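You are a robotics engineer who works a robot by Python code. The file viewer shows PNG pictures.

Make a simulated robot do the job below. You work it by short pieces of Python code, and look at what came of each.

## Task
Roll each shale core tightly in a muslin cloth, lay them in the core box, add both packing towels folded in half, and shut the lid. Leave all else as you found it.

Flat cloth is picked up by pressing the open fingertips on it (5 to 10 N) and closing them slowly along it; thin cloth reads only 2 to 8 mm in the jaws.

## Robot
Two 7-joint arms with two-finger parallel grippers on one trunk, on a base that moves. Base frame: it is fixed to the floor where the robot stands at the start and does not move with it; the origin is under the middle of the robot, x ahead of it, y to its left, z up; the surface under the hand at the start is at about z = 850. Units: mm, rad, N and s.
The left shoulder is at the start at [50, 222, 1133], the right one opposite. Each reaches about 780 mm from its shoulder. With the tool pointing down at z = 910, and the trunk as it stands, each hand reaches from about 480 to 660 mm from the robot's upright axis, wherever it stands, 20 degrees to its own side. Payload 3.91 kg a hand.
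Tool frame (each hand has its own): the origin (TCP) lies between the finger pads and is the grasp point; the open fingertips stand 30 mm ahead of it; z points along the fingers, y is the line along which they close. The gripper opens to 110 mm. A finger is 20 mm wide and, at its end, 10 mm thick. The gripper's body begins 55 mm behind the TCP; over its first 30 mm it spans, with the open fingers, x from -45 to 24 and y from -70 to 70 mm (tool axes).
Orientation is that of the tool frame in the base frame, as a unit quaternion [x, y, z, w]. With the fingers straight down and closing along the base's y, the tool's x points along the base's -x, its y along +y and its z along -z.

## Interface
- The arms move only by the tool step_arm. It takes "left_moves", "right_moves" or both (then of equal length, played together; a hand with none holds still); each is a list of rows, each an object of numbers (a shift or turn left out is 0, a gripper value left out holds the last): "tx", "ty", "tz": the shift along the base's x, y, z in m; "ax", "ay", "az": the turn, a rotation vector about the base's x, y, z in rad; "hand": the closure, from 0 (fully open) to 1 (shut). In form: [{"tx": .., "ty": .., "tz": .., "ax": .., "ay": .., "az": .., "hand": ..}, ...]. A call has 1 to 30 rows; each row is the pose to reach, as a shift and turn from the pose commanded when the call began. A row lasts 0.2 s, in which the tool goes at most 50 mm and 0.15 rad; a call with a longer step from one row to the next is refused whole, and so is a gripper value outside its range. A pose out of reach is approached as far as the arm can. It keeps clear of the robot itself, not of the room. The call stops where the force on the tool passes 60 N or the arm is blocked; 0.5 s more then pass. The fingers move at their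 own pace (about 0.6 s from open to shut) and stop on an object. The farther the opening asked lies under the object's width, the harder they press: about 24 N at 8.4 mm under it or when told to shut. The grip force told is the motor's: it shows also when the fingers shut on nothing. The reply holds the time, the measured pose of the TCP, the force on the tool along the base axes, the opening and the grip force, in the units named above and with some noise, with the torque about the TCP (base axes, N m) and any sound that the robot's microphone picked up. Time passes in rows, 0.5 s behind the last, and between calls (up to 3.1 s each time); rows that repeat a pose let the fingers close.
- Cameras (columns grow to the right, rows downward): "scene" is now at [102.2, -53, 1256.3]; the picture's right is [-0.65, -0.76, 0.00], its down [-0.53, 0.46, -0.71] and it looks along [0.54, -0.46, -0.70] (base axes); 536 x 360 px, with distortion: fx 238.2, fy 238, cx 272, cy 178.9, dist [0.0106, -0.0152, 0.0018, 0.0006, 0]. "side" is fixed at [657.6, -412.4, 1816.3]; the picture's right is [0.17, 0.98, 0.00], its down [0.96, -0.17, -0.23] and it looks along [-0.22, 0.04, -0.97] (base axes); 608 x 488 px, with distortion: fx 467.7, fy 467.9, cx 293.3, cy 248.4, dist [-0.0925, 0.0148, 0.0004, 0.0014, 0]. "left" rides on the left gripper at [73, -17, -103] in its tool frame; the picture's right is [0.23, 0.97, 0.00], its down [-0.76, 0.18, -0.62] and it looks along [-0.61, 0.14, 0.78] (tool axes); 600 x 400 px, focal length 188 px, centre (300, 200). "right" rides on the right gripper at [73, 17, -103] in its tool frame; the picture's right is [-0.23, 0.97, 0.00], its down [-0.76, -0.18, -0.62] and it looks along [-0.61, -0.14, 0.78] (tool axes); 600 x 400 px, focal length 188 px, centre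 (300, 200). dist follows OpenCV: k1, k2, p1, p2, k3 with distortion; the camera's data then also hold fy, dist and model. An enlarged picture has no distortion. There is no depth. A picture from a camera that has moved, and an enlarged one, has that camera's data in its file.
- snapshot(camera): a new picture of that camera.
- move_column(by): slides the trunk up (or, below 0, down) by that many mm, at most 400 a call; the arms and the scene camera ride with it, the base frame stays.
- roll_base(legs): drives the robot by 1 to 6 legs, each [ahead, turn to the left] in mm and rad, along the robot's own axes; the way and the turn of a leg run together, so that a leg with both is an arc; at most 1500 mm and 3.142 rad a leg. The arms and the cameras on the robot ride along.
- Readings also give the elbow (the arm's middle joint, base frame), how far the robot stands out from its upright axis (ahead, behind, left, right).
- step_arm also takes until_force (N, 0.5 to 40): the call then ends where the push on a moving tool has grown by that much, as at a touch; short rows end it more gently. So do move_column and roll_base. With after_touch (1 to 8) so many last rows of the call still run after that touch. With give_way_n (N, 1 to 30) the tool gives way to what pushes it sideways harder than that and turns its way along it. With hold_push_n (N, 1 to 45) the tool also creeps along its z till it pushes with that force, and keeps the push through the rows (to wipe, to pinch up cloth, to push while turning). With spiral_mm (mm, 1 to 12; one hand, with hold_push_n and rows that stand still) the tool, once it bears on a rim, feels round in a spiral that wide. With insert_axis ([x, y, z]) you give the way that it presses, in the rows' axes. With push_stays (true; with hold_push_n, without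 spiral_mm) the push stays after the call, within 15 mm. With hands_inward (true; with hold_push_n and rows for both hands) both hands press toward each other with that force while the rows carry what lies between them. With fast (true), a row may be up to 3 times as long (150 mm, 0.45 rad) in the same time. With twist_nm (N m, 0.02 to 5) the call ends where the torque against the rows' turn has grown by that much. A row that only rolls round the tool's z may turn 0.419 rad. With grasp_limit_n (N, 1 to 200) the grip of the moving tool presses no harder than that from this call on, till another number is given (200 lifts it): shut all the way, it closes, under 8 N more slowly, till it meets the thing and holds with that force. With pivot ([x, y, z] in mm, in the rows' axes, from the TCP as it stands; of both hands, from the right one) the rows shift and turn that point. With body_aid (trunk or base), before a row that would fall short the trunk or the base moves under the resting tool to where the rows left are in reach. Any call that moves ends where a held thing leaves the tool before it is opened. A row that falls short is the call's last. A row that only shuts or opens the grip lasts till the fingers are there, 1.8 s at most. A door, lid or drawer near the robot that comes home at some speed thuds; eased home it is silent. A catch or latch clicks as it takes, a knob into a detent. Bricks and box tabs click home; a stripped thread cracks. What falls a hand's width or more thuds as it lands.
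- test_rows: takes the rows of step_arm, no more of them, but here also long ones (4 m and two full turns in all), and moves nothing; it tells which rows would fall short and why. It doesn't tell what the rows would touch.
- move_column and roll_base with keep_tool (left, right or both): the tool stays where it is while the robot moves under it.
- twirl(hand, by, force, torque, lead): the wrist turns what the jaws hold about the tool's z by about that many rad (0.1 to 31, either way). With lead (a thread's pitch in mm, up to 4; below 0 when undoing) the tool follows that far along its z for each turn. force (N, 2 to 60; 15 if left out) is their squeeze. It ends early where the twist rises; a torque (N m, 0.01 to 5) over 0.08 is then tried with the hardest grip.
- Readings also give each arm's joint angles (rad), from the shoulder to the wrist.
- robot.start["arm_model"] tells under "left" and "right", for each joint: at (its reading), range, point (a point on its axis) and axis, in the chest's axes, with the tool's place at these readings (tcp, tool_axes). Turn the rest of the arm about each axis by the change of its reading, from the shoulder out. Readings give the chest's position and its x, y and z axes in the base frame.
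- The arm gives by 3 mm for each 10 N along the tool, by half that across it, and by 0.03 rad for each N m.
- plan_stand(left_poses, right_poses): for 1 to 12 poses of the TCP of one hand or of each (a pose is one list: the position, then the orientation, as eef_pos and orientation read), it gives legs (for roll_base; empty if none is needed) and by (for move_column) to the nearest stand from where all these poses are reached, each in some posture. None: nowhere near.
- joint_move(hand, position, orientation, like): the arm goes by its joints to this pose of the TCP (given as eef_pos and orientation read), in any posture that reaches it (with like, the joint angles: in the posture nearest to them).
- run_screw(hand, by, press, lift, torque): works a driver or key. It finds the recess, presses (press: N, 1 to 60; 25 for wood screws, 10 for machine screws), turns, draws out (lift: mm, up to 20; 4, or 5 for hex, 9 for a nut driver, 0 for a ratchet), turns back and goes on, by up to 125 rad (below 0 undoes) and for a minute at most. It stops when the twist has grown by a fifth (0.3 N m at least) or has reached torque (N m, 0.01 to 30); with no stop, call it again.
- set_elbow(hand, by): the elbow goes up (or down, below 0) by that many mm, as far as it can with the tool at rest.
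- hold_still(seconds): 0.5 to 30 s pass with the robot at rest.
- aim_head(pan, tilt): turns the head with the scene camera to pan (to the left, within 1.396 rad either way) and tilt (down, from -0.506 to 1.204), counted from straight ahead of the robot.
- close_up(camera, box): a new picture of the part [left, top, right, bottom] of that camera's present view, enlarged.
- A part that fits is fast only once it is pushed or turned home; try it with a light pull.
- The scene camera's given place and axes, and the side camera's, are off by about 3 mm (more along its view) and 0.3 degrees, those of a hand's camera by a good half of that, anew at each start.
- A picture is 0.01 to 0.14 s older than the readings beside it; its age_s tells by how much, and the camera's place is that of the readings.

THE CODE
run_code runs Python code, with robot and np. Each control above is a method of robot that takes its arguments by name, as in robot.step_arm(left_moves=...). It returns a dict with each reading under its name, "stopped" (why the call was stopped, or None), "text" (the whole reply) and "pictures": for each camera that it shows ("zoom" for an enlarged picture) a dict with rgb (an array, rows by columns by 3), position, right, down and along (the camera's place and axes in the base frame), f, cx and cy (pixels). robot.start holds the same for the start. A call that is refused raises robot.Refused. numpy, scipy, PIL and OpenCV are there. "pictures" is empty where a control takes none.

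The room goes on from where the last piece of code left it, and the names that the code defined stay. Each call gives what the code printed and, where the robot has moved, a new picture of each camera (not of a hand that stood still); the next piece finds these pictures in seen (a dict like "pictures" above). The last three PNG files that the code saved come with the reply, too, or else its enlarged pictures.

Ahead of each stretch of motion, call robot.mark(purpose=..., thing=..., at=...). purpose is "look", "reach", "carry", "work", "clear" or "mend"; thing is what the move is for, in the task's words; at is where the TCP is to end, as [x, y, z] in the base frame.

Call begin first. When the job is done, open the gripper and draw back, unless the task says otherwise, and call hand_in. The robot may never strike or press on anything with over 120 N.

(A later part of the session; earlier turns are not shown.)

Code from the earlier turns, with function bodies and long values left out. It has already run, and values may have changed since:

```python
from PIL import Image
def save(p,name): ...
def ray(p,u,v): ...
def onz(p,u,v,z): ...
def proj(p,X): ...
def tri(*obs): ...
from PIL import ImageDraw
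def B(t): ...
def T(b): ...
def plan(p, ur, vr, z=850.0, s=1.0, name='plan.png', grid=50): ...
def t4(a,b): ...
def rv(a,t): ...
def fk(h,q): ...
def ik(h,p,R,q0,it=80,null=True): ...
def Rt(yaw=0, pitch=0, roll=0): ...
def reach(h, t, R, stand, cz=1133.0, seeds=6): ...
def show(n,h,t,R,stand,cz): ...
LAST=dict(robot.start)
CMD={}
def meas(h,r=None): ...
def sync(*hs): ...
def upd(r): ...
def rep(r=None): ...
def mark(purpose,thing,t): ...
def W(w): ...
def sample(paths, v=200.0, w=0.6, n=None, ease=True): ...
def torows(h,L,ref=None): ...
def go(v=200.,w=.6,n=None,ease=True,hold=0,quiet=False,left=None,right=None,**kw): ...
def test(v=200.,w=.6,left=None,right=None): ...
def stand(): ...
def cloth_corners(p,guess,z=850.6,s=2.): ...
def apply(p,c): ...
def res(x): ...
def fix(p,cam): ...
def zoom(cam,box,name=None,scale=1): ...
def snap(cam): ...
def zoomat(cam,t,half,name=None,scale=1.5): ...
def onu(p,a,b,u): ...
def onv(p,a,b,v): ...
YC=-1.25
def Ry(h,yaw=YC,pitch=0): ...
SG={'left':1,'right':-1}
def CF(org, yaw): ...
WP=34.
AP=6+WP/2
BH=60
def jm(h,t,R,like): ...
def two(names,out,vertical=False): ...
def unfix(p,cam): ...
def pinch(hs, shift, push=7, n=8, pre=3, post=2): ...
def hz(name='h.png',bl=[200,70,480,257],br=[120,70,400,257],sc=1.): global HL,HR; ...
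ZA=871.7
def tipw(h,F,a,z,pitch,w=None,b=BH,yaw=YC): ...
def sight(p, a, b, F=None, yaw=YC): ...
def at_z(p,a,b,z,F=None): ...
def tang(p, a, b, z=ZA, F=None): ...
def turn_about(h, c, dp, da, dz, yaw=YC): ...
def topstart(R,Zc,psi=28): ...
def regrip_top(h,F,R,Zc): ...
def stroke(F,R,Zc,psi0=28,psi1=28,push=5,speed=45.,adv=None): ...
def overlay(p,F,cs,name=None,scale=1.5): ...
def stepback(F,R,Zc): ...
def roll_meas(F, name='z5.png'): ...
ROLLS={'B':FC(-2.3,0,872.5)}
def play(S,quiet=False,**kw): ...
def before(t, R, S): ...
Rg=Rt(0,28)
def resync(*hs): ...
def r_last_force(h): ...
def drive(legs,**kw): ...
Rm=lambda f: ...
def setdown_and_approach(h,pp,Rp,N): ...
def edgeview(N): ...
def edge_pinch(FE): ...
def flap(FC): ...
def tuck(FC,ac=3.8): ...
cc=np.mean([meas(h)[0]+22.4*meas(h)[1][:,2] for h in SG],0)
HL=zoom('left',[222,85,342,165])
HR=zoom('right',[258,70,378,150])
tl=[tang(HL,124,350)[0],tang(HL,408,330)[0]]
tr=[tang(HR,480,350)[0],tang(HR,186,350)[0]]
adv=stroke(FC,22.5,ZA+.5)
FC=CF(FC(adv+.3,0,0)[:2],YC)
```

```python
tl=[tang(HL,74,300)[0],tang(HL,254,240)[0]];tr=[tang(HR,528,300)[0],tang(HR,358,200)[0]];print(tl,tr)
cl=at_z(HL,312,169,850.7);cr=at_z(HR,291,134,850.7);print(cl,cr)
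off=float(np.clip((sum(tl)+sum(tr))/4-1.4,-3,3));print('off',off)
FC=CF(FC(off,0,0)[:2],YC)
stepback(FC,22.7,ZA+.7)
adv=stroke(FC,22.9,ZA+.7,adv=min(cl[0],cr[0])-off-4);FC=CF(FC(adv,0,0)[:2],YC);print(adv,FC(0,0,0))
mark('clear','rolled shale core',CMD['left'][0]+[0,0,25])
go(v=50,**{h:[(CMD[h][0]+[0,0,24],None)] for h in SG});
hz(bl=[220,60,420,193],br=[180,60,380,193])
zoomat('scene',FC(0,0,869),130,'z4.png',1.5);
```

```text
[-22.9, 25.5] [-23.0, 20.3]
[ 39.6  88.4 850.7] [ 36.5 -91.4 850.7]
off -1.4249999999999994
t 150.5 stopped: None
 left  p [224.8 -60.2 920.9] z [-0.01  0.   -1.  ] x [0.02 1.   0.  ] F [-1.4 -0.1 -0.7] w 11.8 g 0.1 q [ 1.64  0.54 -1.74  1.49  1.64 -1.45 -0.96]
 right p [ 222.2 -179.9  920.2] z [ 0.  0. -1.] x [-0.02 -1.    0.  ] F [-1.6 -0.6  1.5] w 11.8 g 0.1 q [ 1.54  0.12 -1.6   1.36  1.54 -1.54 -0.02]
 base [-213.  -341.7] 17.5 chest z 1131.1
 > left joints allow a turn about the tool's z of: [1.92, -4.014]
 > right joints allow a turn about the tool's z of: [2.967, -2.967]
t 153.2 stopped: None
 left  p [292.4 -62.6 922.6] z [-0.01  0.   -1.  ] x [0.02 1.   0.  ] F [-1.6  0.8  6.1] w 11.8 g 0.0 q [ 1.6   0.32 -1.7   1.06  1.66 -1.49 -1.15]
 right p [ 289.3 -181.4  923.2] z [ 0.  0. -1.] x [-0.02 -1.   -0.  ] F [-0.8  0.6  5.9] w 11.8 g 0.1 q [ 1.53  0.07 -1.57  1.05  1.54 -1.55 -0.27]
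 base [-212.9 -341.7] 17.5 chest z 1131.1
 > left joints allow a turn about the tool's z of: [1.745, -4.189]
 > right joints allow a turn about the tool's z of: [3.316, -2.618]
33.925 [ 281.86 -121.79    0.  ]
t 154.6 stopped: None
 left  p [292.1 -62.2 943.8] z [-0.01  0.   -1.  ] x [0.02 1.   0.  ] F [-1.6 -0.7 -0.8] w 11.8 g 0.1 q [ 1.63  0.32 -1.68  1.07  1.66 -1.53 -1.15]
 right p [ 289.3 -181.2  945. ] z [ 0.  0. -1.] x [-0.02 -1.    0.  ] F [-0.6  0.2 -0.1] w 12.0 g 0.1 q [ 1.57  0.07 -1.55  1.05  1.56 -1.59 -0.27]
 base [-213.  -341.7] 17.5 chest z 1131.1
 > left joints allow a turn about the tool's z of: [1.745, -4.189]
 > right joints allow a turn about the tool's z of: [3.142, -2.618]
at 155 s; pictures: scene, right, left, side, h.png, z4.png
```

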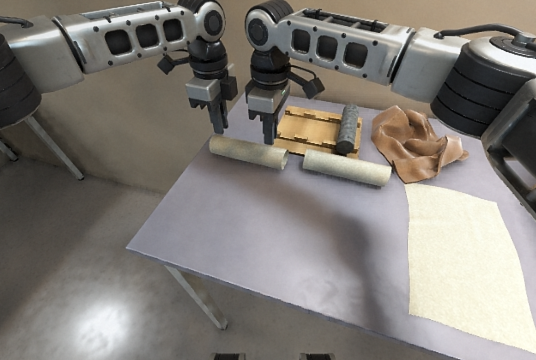

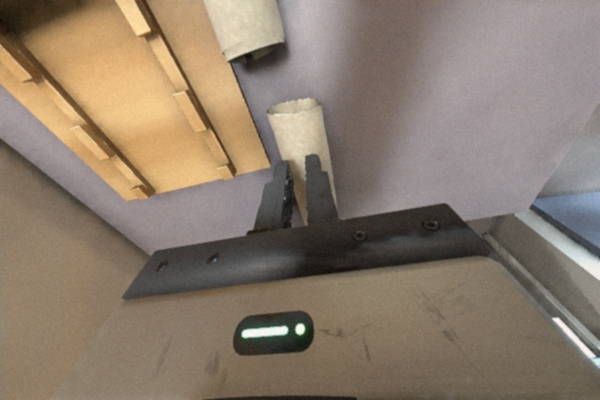

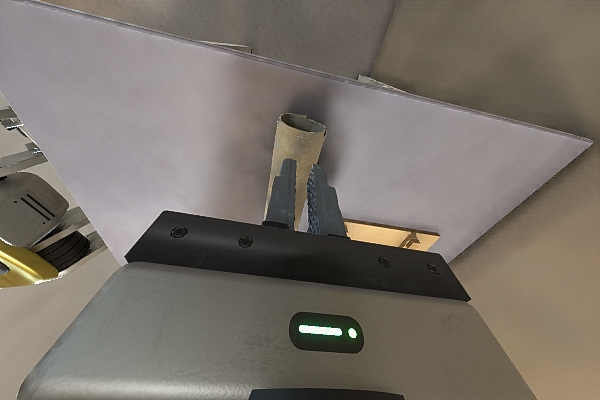

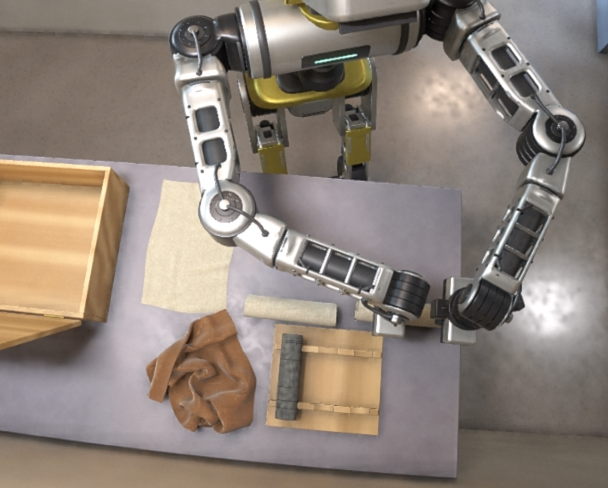

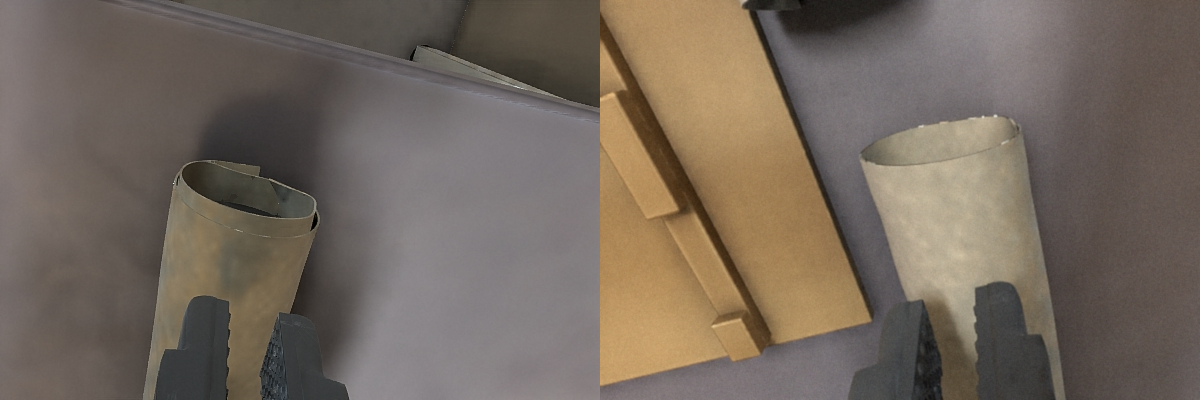

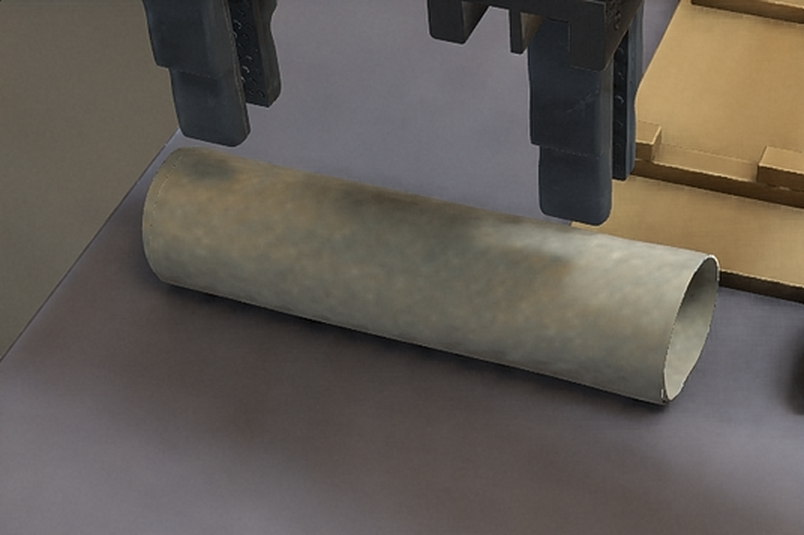

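```python
ROLLS['A']=FC(0,0,872.5)
resync()
st=stand();SC=(st[0],st[1],-18.3)
cR=np.array([429,-341.8,883.3]);pg=cR+Rg[:,2]*(12-30)
pw,Rw=before((60,-455,945),Ry('left'),SC);print(pw)
mark('reach','shale core',pg)
PR=[((320,-250,968),Rt(62,6),28),(pg-Rg[:,2]*78+[0,0,6],Rt(8,24),54),(pg-Rg[:,2]*45,Rg,56)]
PL=[((215,-95,955),Ry('left',8),34),(pw+[15,25,2],Ry('left',30),34),(pw,Rw,34)]
r=test(left=PL,right=PR);assert 'every row' in r['text']
go(left=PL,right=PR);
p=snap('right');im=Image.fromarray(p['rgb']).resize((1200,800),Image.LANCZOS);d=ImageDraw.Draw(im)
for vv in(-341.8,):
    a=np.linspace(0,2*np.pi,40);pts=proj(p,[B((349,vv+20.6*np.cos(x),883.3+20.6*np.sin(x))) for x in a])*2+.5
    d.line([tuple(x) for x in pts],fill=(255,0,0))
im.save('o.png')
zb=zoomat('side',(285,-121,872),130);plan(zb,(230,350),(-240,0),z=872.5,s=4,name='p2.png',grid=20);
```

```text
[  74.68 -273.84  945.  ]
16 rows: every row is in reach
t 158.3 stopped: None
 left  p [  74.6 -274.1  944. ] z [ 0.  0. -1.] x [-0.57  0.82  0.  ] F [-1.3 -0.9 -0.2] w 33.9 g 0.1 q [ 1.71  0.2  -1.67  2.03  1.66 -1.44  0.56]
 right p [ 400.1 -342.4  937.6] z [ 0.47  0.   -0.88] x [-0.88  0.   -0.47] F [-0.9  0.1 -1.2] w 56.0 g 0.1 q [ 1.53  0.6  -1.6   1.52  1.08 -1.36  1.28]
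 base [-213.  -341.7] 17.5 chest z 1130.4
 > left joints allow a turn about the tool's z of: [3.491, -2.443]
 > right joints allow a turn about the tool's z of: [2.793, -4.363]
at 158 s; pictures: scene, right, left, side, o.png, p2.png
```

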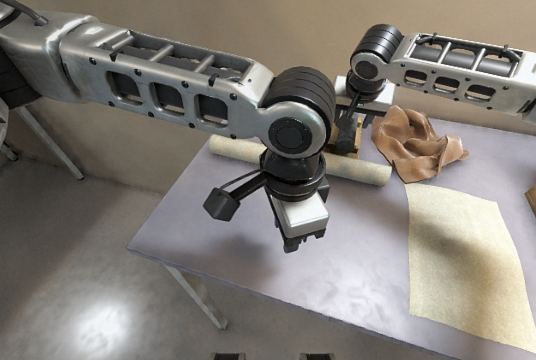

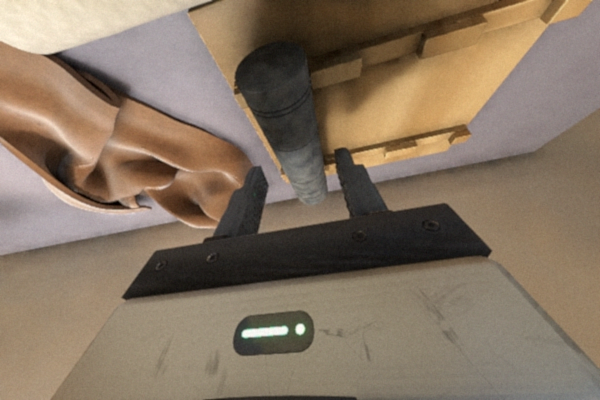

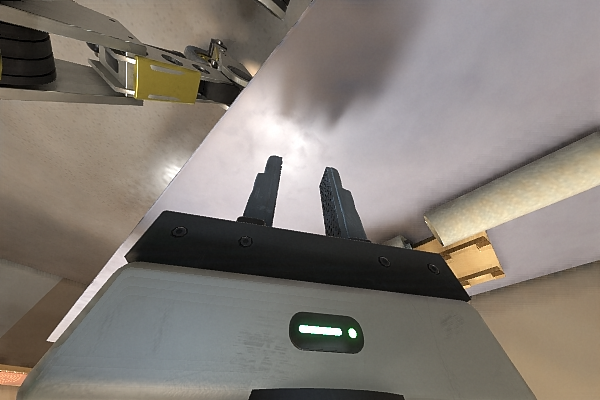

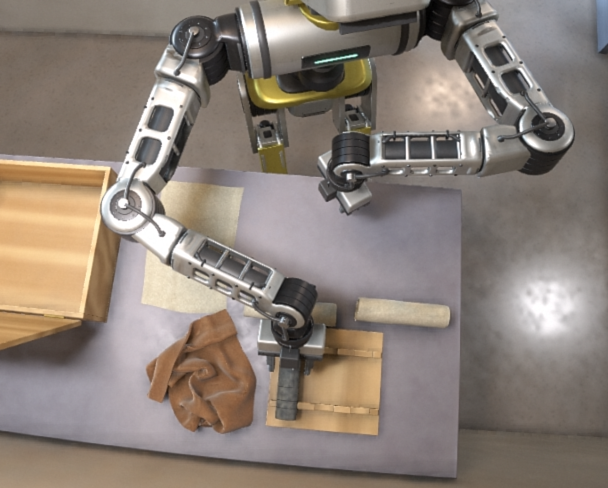

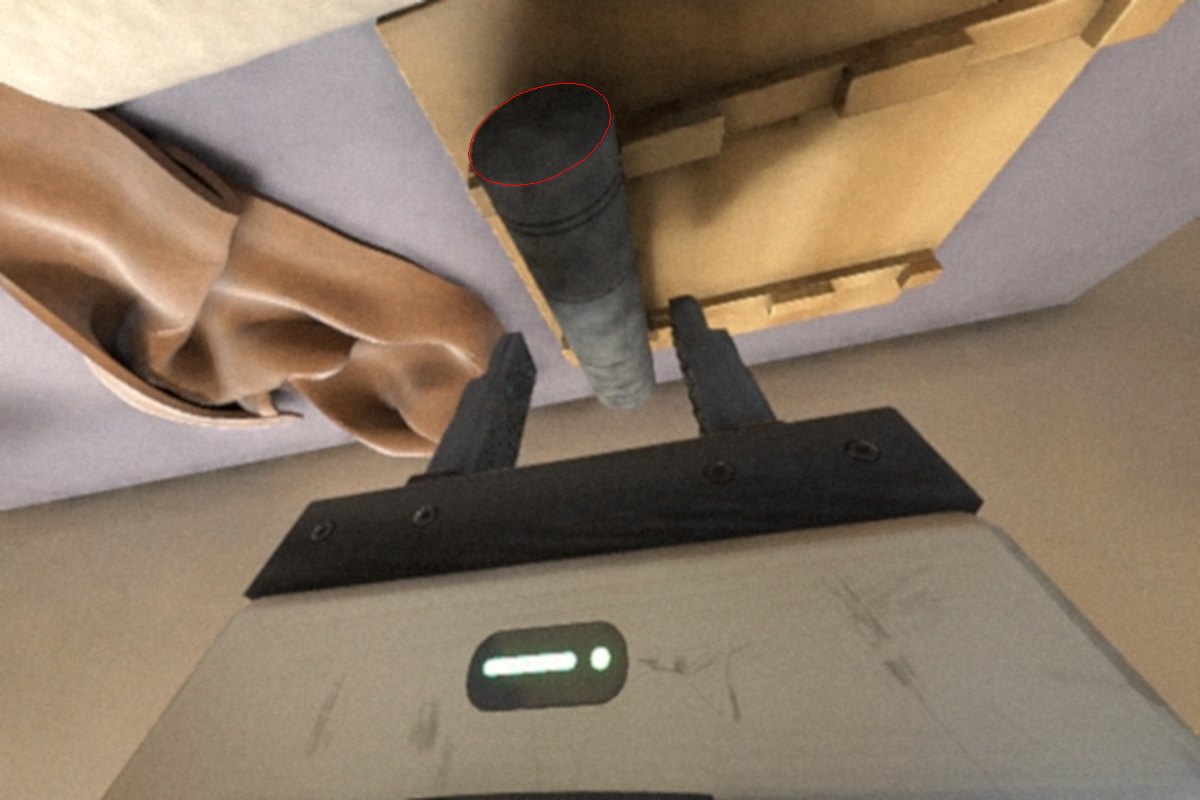

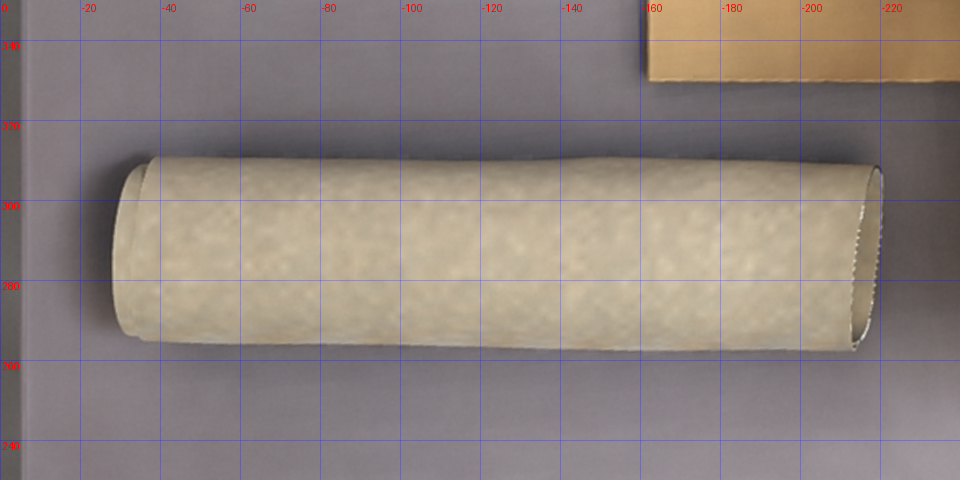

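```python
ROLLS['A']=np.array([287.,-123,872.5])
resync('right')
go(right=[(pg,Rg,56)],v=120,quiet=True);
go(right=[(None,None,30)],n=2,hold=1,ease=False,quiet=True);
assert 38<LAST['right_gripper_width']<44,LAST['right_gripper_width']
NC=np.array([37.8,-567.2])
Rp=rv([0,0,1],np.radians(90+YC))@Rg
cC=np.array([NC[0]+116.5,NC[1]-3.5,869.]);pp=cC+Rp[:,2]*(12-30)
mark('carry','shale core onto the muslin cloth',pp)
pb,Rb=before(pp+[0,0,68],Rp,SC);print(pb)
Rm=lambda f: rv([0,0,1],np.radians((90+YC+35.8)*f))@Rg
PR=[(pg+[-3,0,40],Rg),(pg+[-25,0,85],Rm(.08)),(.5*(pg+pb)+[-10,-5,65],Rm(.55)),(pb,Rb)]
r=test(right=PR);assert 'every row' in r['text']
go(right=PR,v=[120,200,200,200]);
drive([[0,np.radians(SC[2]-stand()[2])]])
go(right=[(pp+[0,0,8],Rp)],v=100);
zb=zoomat('side',(160,-571,869),130);plan(zb,(20,330),(-690,-450),z=851,s=3,name='p2.png',grid=20);
```

```text
[ 223.64 -319.46  952.89]
22 rows: every row is in reach
t 165.4 stopped: None
 left  p [  75.1 -273.9  944.3] z [ 0.  0. -1.] x [-0.57  0.82  0.  ] F [-2.  -1.3 -0.9] w 33.9 g 0.1 q [ 1.71  0.2  -1.67  2.03  1.66 -1.44  0.55]
 right p [ 223.7 -319.2  952.9] z [-0.26  0.39 -0.88] x [ 0.5  -0.73 -0.47] F [-0.9 -0.4 -4.2] w 41.2 g 24.4 q [ 1.43  0.79 -1.42  1.79  1.87 -1.33 -0.92]
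 base [-213.  -341.7] 17.5 chest z 1130.3
 > right joints allow a turn about the tool's z of: [4.014, -2.094]
t 167.7 stopped: None
 left  p [  60.6 -453.8  944.9] z [-0.  0. -1.] x [0.02 1.   0.  ] F [-2.6 -0.5 -0.1] w 33.9 g 0.0 q [ 1.71  0.2  -1.67  2.03  1.66 -1.45  0.55]
 right p [ 154.4 -577.6  952.9] z [ 0.01  0.47 -0.88] x [-0.02 -0.88 -0.47] F [-1.1  1.  -5.1] w 41.2 g 24.1 q [ 1.43  0.79 -1.42  1.79  1.87 -1.34 -0.92]
 base [-211.3 -342.7] -18.6 chest z 1130.3
t 169.3 stopped: None
 left  p [  60.7 -453.8  944.9] z [-0.  0. -1.] x [0.02 1.   0.  ] F [-2.5 -0.5 -0.2] w 33.9 g 0.0 q [ 1.71  0.2  -1.67  2.03  1.66 -1.45  0.55]
 right p [ 154.2 -578.5  891.1] z [ 0.01  0.47 -0.88] x [-0.02 -0.88 -0.47] F [-0.7  1.1 -4.6] w 41.2 g 23.6 q [ 1.31  0.78 -1.46  1.76  1.78 -1.24 -0.98]
 base [-211.3 -342.7] -18.6 chest z 1130.3
 > right joints allow a turn about the tool's z of: [4.014, -1.92]
at 169 s; pictures: scene, right, left, side, p2.png
```

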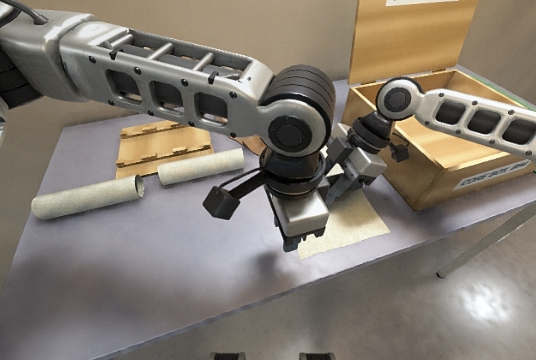

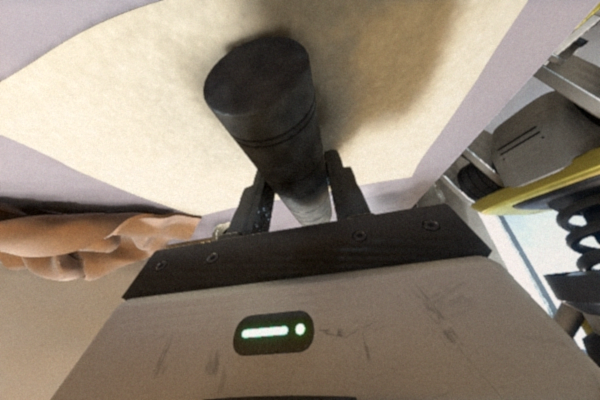

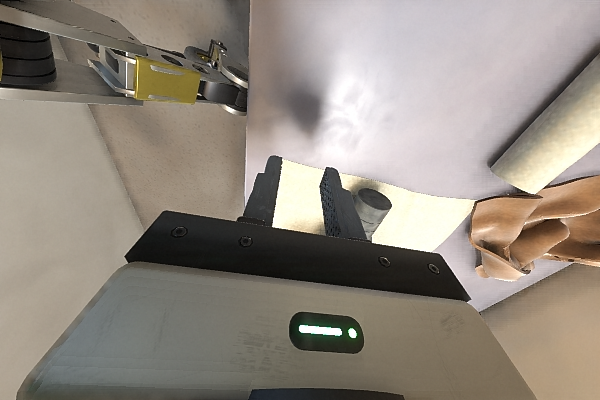

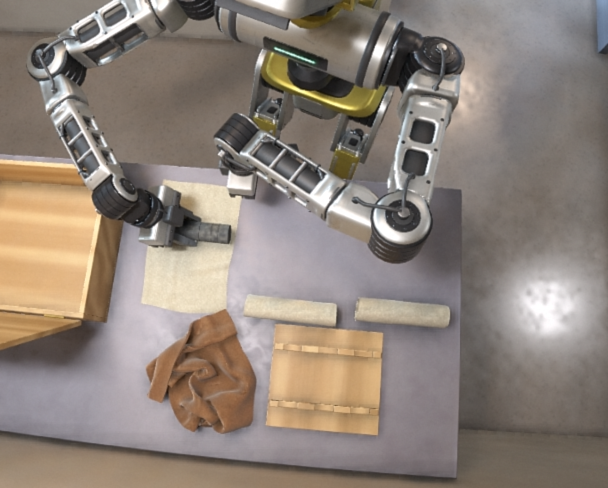

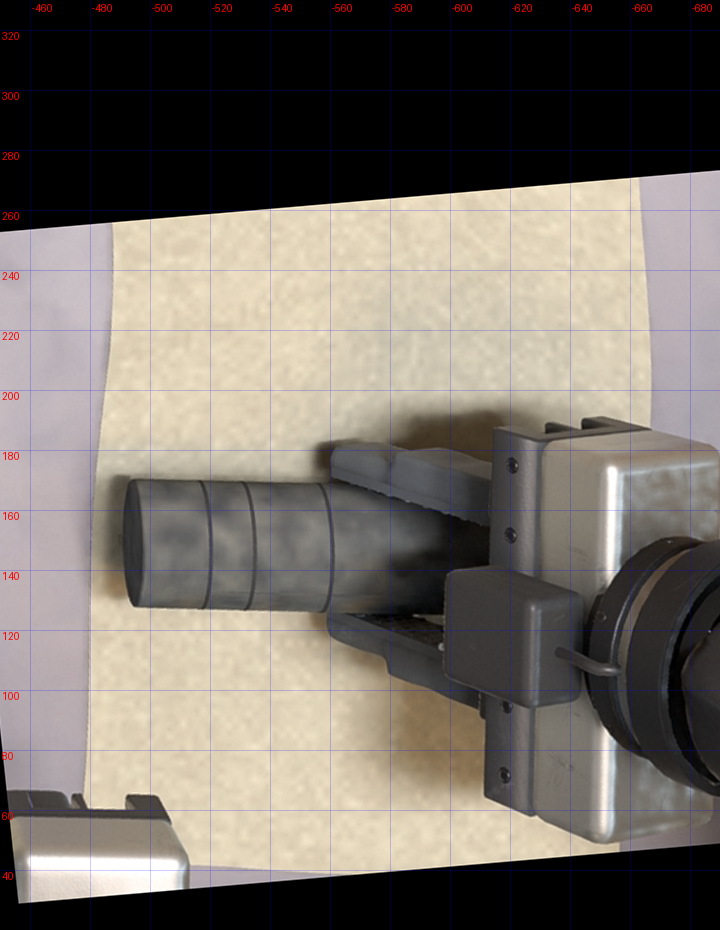

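```python
def setdown_and_approach(h,pp,Rp,N):
    o='right' if h=='left' else 'left';sg=SG[h]
    go(**{h:[(pp+[0,0,-1.5],Rp)]},n=4,hold=1);
    Fz=LAST[h+'_ft_force'][2];assert -2.8<Fz<6,Fz
    mark('clear','shale core',pp+[0,0,50])
    go(**{h:[(None,None,56)]},n=2,hold=1,ease=False,quiet=True);
    FE=CF((N[0]+2.1,N[1]-.3),YC)
    mark('reach','near edge of the muslin cloth',FE(AP,0,880))
    P={h:[(pp+[0,0,47],Rp,56),(pp+[-45,25*sg,60],rv([0,0,1],np.radians(YC))@Rt(-90*sg,0,-12*sg),46),(FE(AP,BH*sg,912),Ry(h),WP),(FE(AP,BH*sg,888),Ry(h),WP)],
       o:[(None,None),(FE(AP,-(BH+35)*sg,935),Ry(o),WP),(FE(AP,-BH*sg,908),Ry(o),WP),(FE(AP,-BH*sg,888),Ry(o),WP)]}
    go(v=[150,150,150,80],**P);return FE
FE=setdown_and_approach('right',pp,Rp,NC)
edgeview(NC)
```

```text
t 170.4 stopped: None
 left  p [  60.3 -453.5  945.1] z [-0.  0. -1.] x [0.02 1.   0.  ] F [-2.5 -0.5 -0.2] w 33.9 g 0.0 q [ 1.71  0.2  -1.67  2.03  1.66 -1.45  0.55]
 right p [ 154.4 -578.7  884.4] z [ 0.01  0.47 -0.88] x [-0.02 -0.88 -0.47] F [-1.7  2.1  0.6] w 41.2 g 24.0 q [ 1.29  0.78 -1.46  1.75  1.77 -1.23 -1.  ]
 base [-211.3 -342.7] -18.6 chest z 1130.4
 > right joints allow a turn about the tool's z of: [4.014, -1.92]
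t 174.5 stopped: None
 left  p [  63.9 -508.2  887.9] z [-0.  0. -1.] x [0.02 1.   0.  ] F [-1.7 -0.5 -0.2] w 33.9 g 0.0 q [ 1.59  0.03 -1.76  1.79  1.55 -1.38  0.5 ]
 right p [  60.9 -627.4  887. ] z [-0.  0. -1.] x [-0.02 -1.   -0.  ] F [-1.7  0.4 -0.3] w 33.3 g 0.0 q [ 1.44  0.94 -1.62  2.18  1.42 -1.49 -0.63]
 base [-211.3 -342.7] -18.6 chest z 1129.5
 > left joints allow a turn about the tool's z of: [3.491, -2.443]
 > right joints allow a turn about the tool's z of: [3.665, -2.269]
at 175 s; pictures: scene, right, left, side, p1.png, p2.png
```

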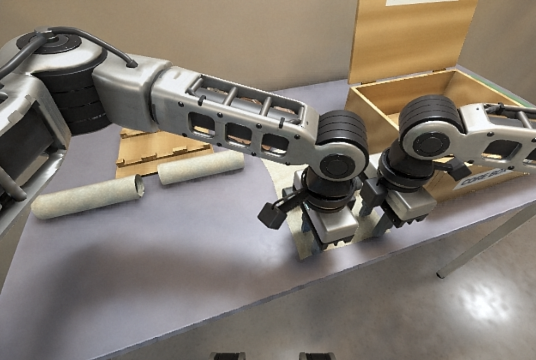

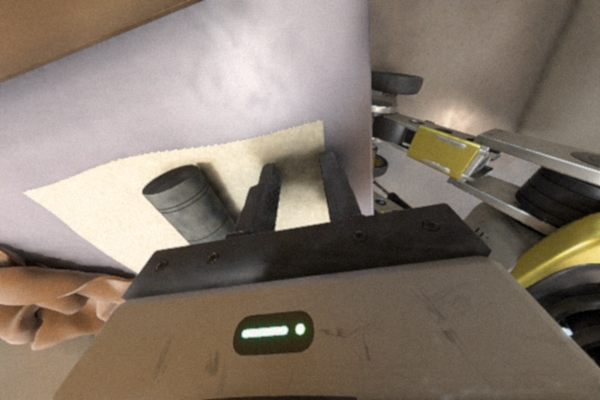

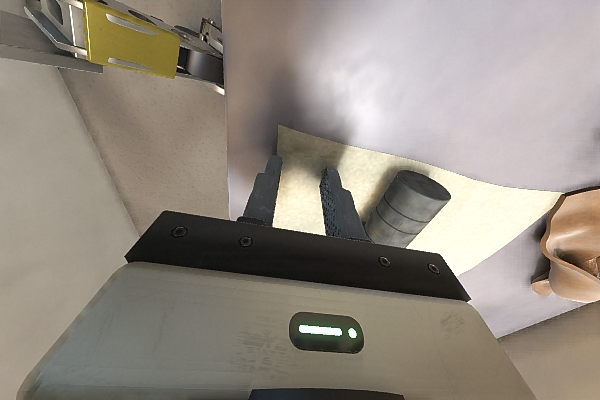

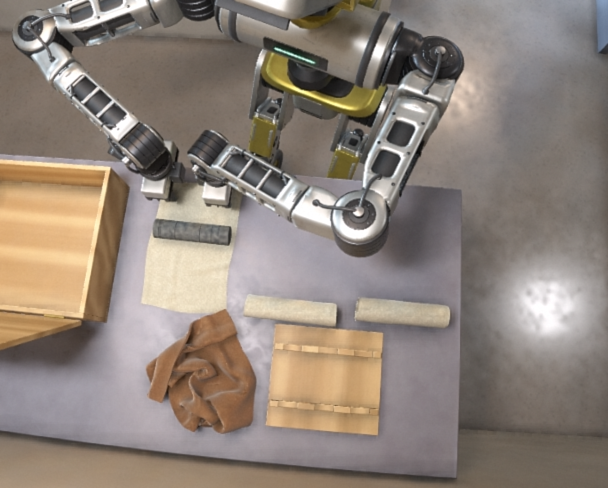

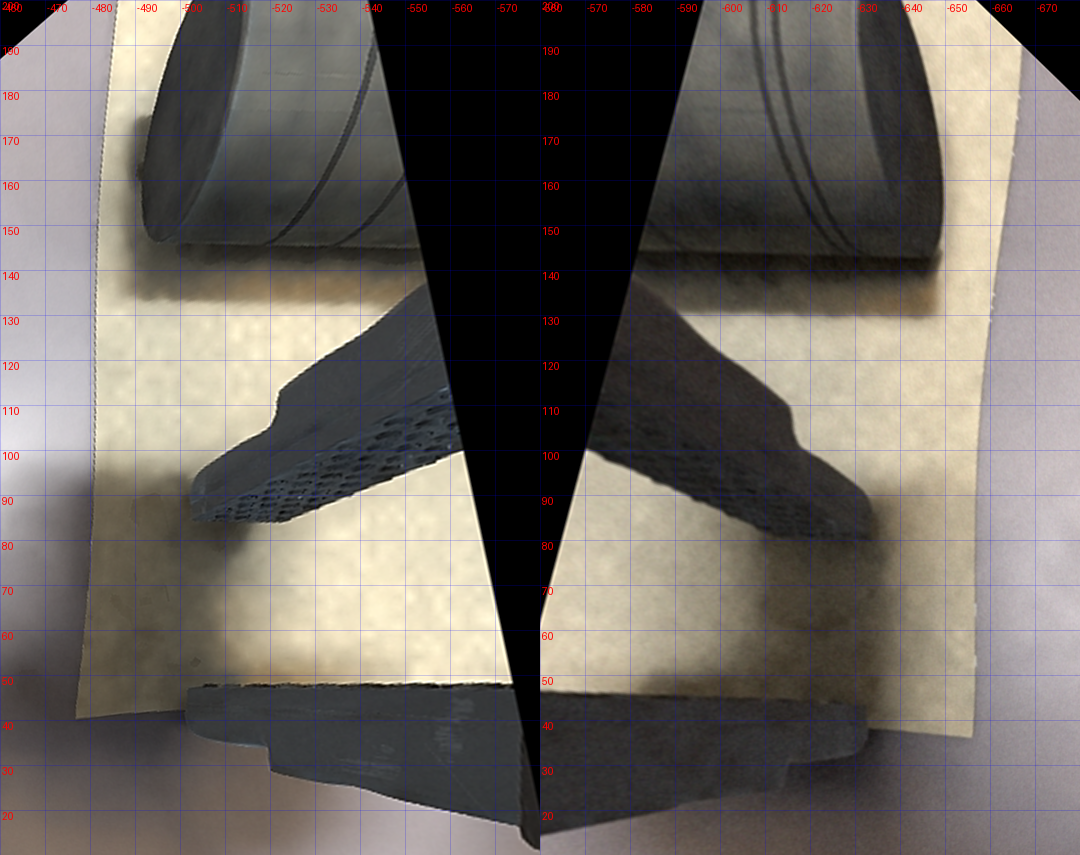

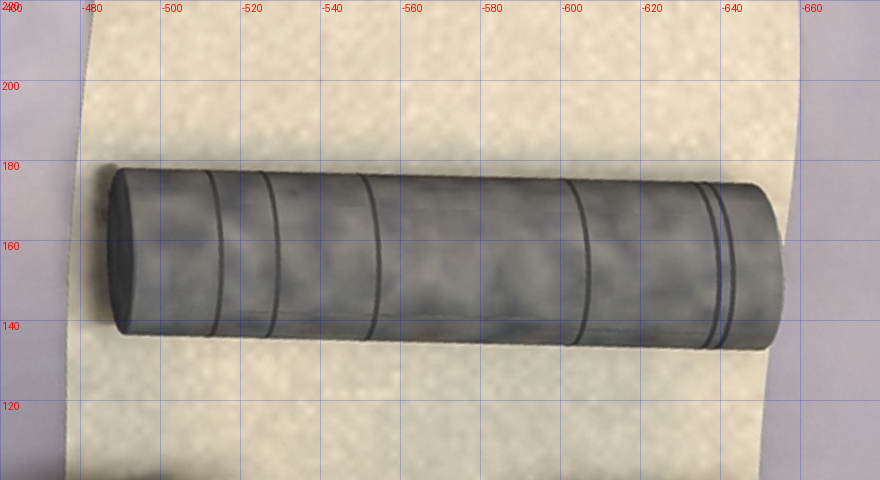

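```python
edge_pinch(FE)
```

```text
t 178.0 stopped: None
 left  p [  76.9 -508.2  880.8] z [ 0. -0. -1.] x [ 0.02  1.   -0.  ] F [-2.   0.5  5.8] w 7.3 g 12.0 q [ 1.58  0.04 -1.77  1.76  1.54 -1.37  0.46]
 right p [  75.2 -627.   880.9] z [-0. -0. -1.] x [-0.02 -1.    0.  ] F [-2.6  0.8  7.3] w 7.3 g 14.1 q [ 1.43  0.9  -1.62  2.12  1.41 -1.48 -0.65]
 base [-211.3 -342.7] -18.6 chest z 1129.5
 > left joints allow a turn about the tool's z of: [3.316, -2.618]
 > right joints allow a turn about the tool's z of: [3.665, -2.269]
at 178 s; pictures: scene, right, left, side, h.png
```

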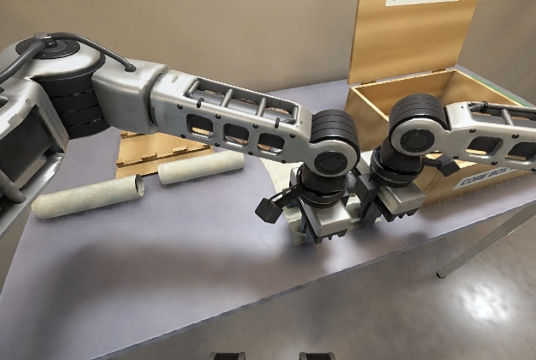

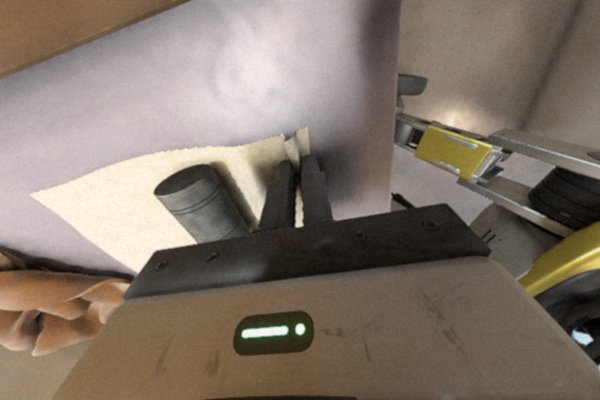

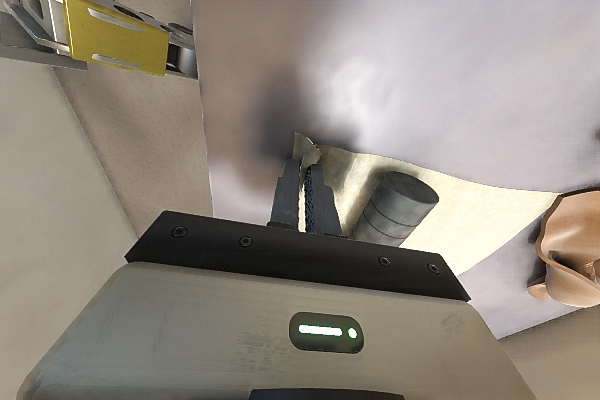

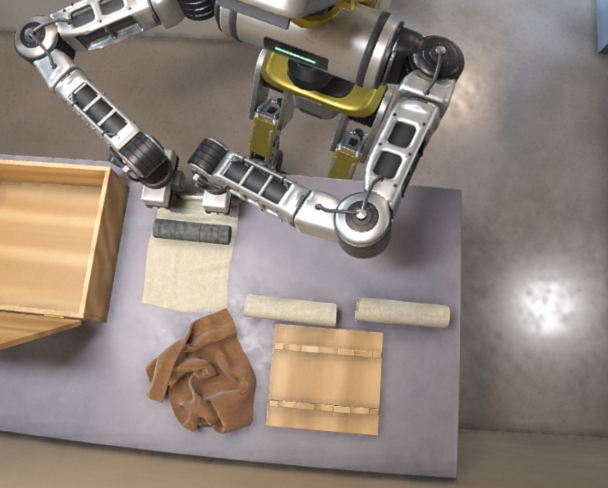

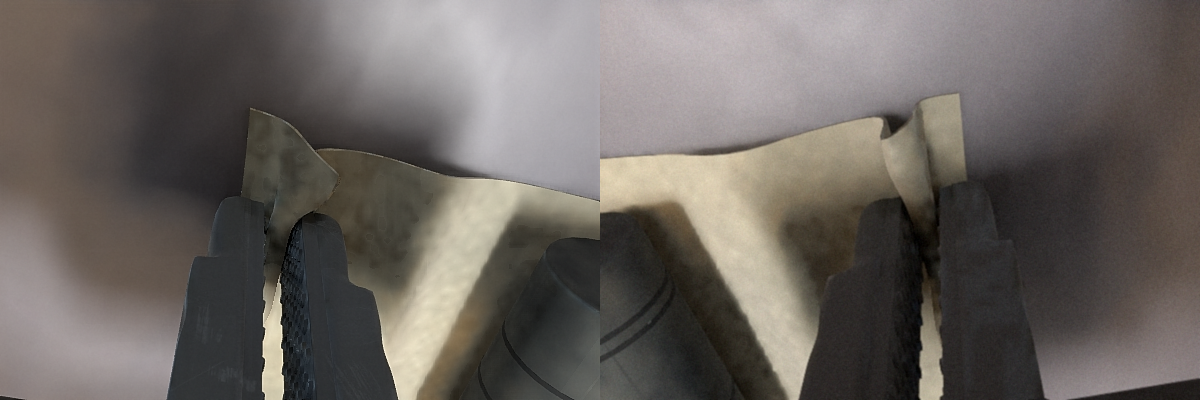

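```python
def flap(FC):
    arc=[(-72,-10,0),(-51,20.5,-8),(-21,35.5,-18),(3,30.5,-28),(16.5,19.3,-35)]
    P={h:[tipw(h,FC,a,ZA+z,p) for a,z,p in arc] for h in SG}
    r=test(**P);assert 'every row' in r['text']
    mark('work','roll the shale core in the muslin cloth',P['left'][-1][0])
    r=go(v=[50,80,80,60,40],**P);assert not r['stopped']
    arc=[(25,15,-35,24),(36,26,-30,24),(29,39,-15,36)]
    go(v=[25,40,60],**{h:[tipw(h,FC,a,ZA+z,p,w) for a,z,p,w in arc] for h in SG});
    hz(bl=[200,40,440,200],br=[160,40,400,200])
    zoomat('scene',FC(0,0,869),130,'z4.png',1.5)
FC=CF((154.3,-568.2),YC)
flap(FC)
```

```text
8 rows: every row is in reach
t 181.1 stopped: None
 left  p [ 189.1 -508.2  914.3] z [-0.57  0.01 -0.82] x [ 0.02  1.   -0.  ] F [-3.6 -0.2 -1.9] w 7.0 g 12.5 q [ 1.44  0.06 -1.54  0.97  2.02 -1.72 -0.32]
 right p [ 186.5 -628.3  915. ] z [-0.57  0.01 -0.82] x [-0.02 -1.    0.01] F [-1.2  3.2  0.2] w 7.0 g 14.1 q [ 1.59  0.25 -1.85  0.98  1.98 -1.92 -1.16]
 base [-211.3 -342.7] -18.6 chest z 1129.3
 > left joints allow a turn about the tool's z of: [2.618, -3.665]
 > right joints allow a turn about the tool's z of: [4.363, -1.745]
t 183.4 stopped: None
 left  p [ 192.5 -508.9  939.1] z [-0.26  0.01 -0.97] x [0.02 1.   0.  ] F [-0.7 -0.6  0.2] w 34.4 g 0.1 q [ 1.58  0.13 -1.61  1.28  1.85 -1.57 -0.11]
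 right p [ 190.  -628.3  939.9] z [-0.26  0.   -0.97] x [-0.02 -1.    0.  ] F [-1.9  0.9 -0.2] w 36.7 g 0.0 q [ 1.69  0.47 -1.78  1.38  1.85 -1.66 -0.98]
 base [-211.3 -342.7] -18.6 chest z 1129.7
 > left joints allow a turn about the tool's z of: [2.793, -3.491]
 > right joints allow a turn about the tool's z of: [4.189, -1.92]
at 184 s; pictures: scene, right, left, side, h.png, z4.png
```

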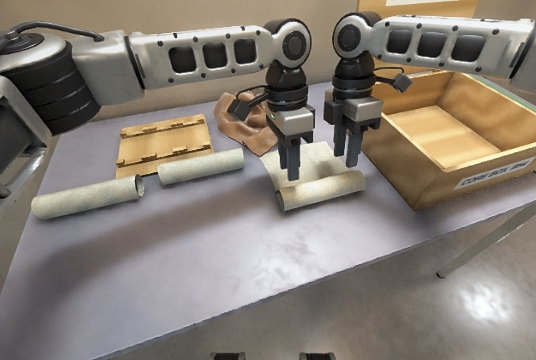

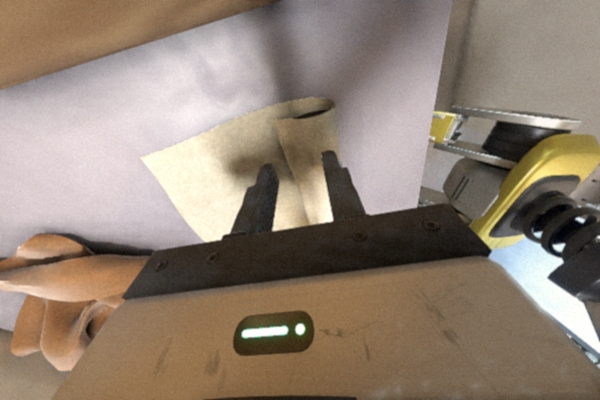

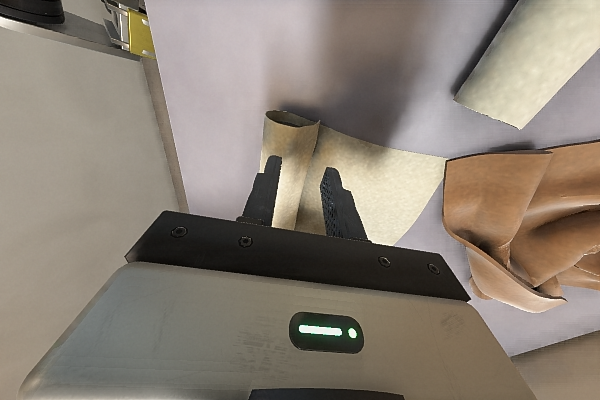

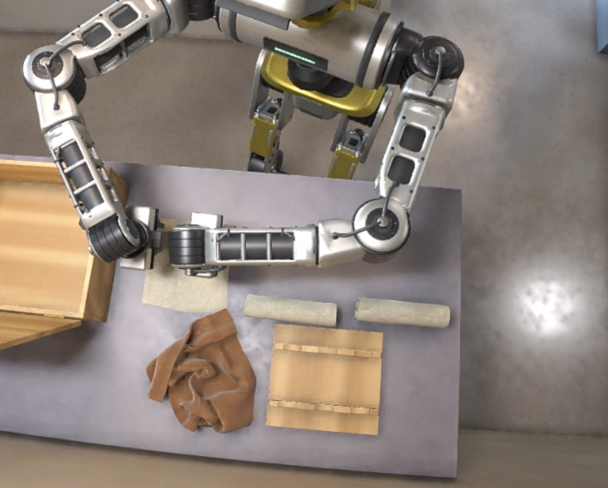

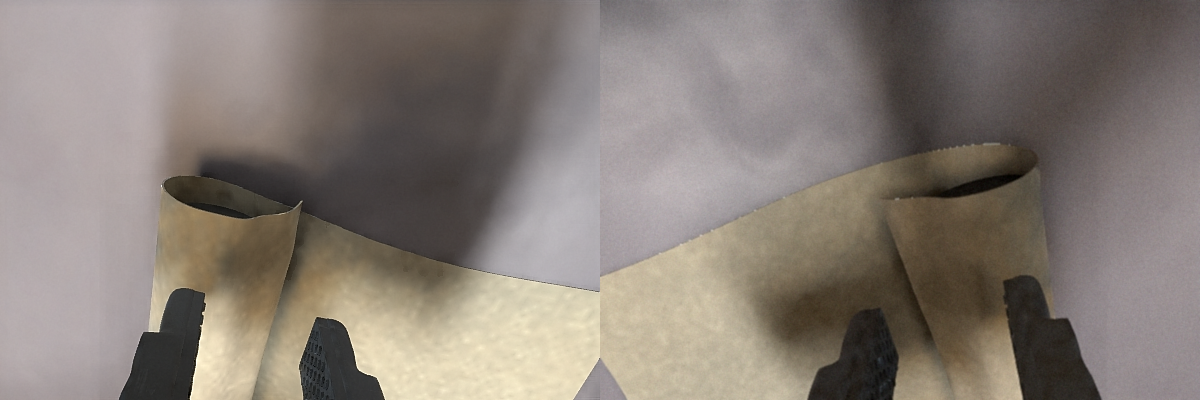

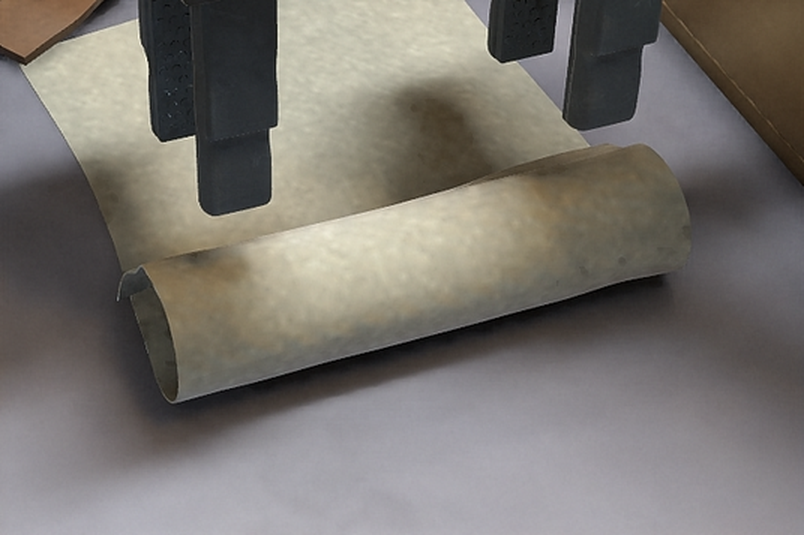

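```python
print('left back',tang(HL,155,280),'front',tang(HL,281,290),at_z(HL,281,290,865));print('right back',tang(HR,445,270),'front',tang(HR,312,290),at_z(HR,312,290,865),at_z(HR,282,199,870))
ac=4.8
resync()
arc=[(ac+11,33,-6,60),(ac+6,20,0,71),(ac+5.5,-7.5,0,71)]
go(v=[70,70,60],quiet=True,**{h:[tipw(h,FC,a,ZA+z,p,w) for a,z,p,w in arc] for h in SG});
arc=[(ac+.5,-7.5,0,48),(ac,-7.5,0,39)]
go(n=5,ease=False,hold=1,**{h:[tipw(h,FC,a,ZA+z,p,w) for a,z,p,w in arc] for h in SG});
hz(bl=[220,90,400,210],br=[200,90,380,210])
zoomat('scene',FC(0,0,869),130,'z4.png',1.5);
```

```text
left back (-18.7, array([ 0.93, -0.36])) front (31.5, array([ 1.  , -0.09])) [ 31.   56.3 865. ]
right back (-19.0, array([ 0.93, -0.36])) front (34.3, array([ 1.  , -0.07])) [ 33.9 -51.9 865. ] [ 34.8 -89.4 870. ]
t 187.6 stopped: None
 left  p [ 160.2 -507.9  893.8] z [ 0.   -0.01 -1.  ] x [ 0.02  1.   -0.01] F [-2.3 -0.1 -0.5] w 43.1 g 11.6 q [ 1.59  0.13 -1.74  1.57  1.59 -1.4   0.18]
 right p [ 158.1 -628.1  893.3] z [-0. -0. -1.] x [-0.02 -1.    0.  ] F [-0.7  0.5  0.1] w 43.1 g 12.3 q [ 1.66  0.68 -1.83  1.78  1.6  -1.35 -0.78]
 base [-211.3 -342.7] -18.6 chest z 1129.8
 > left joints allow a turn about the tool's z of: [3.142, -2.793]
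 > right joints allow a turn about the tool's z of: [3.665, -2.094]
at 188 s; pictures: scene, right, left, side, h.png, z4.png
```

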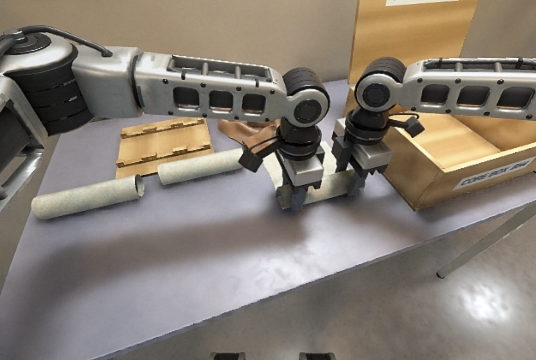

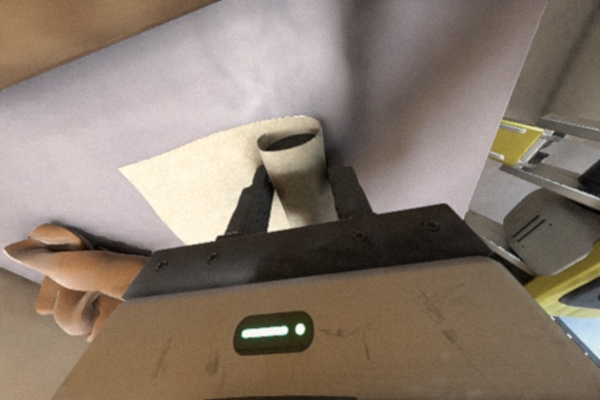

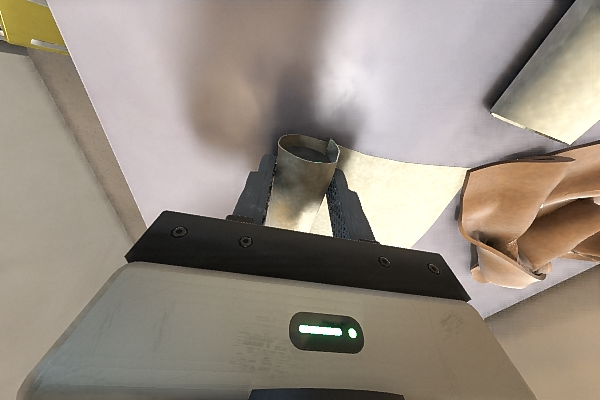

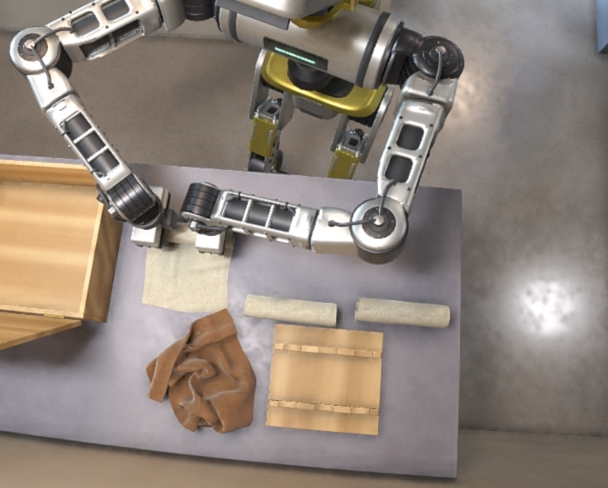

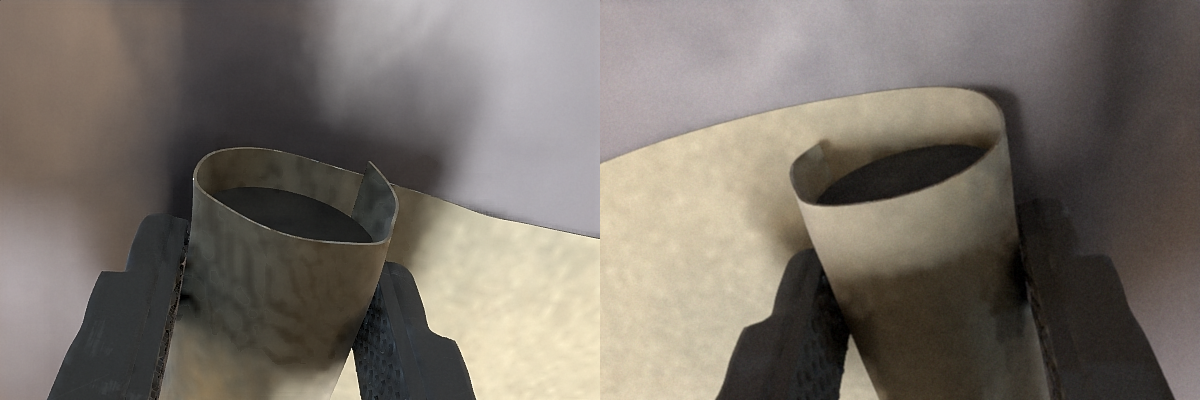

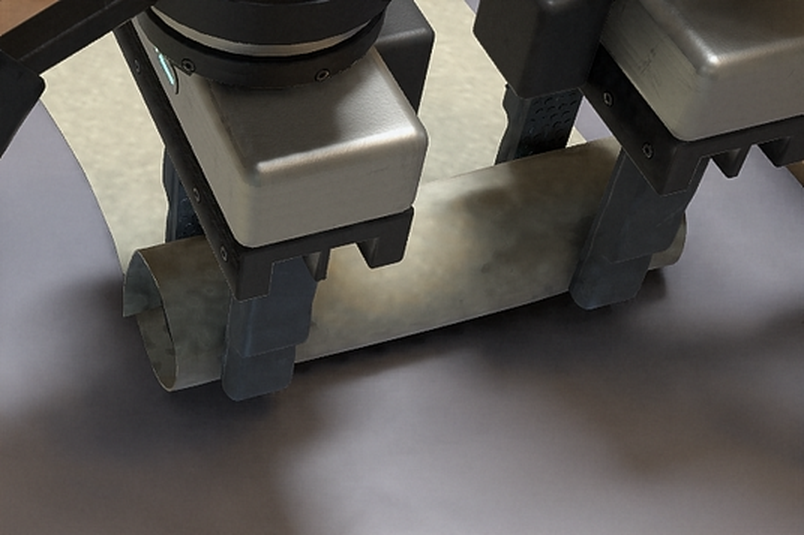

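```python
c=FC(ac,0,ZA)
go(w=.4,v=40,hold=1,**{h:[turn_about(h,c,*x) for x in[(6,-1,3),(16,-4,4),(27,-7.5,4),(33,-9,1.5)]] for h in SG});
hz(bl=[220,90,400,210],br=[200,90,380,210])
cc=np.mean([meas(h)[0]+22.4*meas(h)[1][:,2] for h in SG],0);print('core',cc);FC=CF(cc[:2],YC)
zoomat('side',(300,-540,860),130,'z5.png',1.3);
```

```text
t 190.3 stopped: None
 left  p [ 164.1 -507.8  892.9] z [-0.54  0.01 -0.84] x [ 0.02  1.   -0.  ] F [ 0.2 -0.4  1.8] w 43.1 g 11.3 q [ 1.41  0.1  -1.59  1.13  2.   -1.61 -0.24]
 right p [ 161.7 -628.4  893.4] z [-0.54  0.01 -0.84] x [-0.02 -1.    0.  ] F [-2.3  0.2  3.5] w 43.4 g 12.7 q [ 1.58  0.36 -1.86  1.18  1.96 -1.81 -1.07]
 base [-211.2 -342.8] -18.6 chest z 1130.5
 > left joints allow a turn about the tool's z of: [2.793, -3.491]
 > right joints allow a turn about the tool's z of: [4.189, -1.92]
core [ 150.76 -567.83  874.33]
at 190 s; pictures: scene, right, left, side, h.png, z5.png
```

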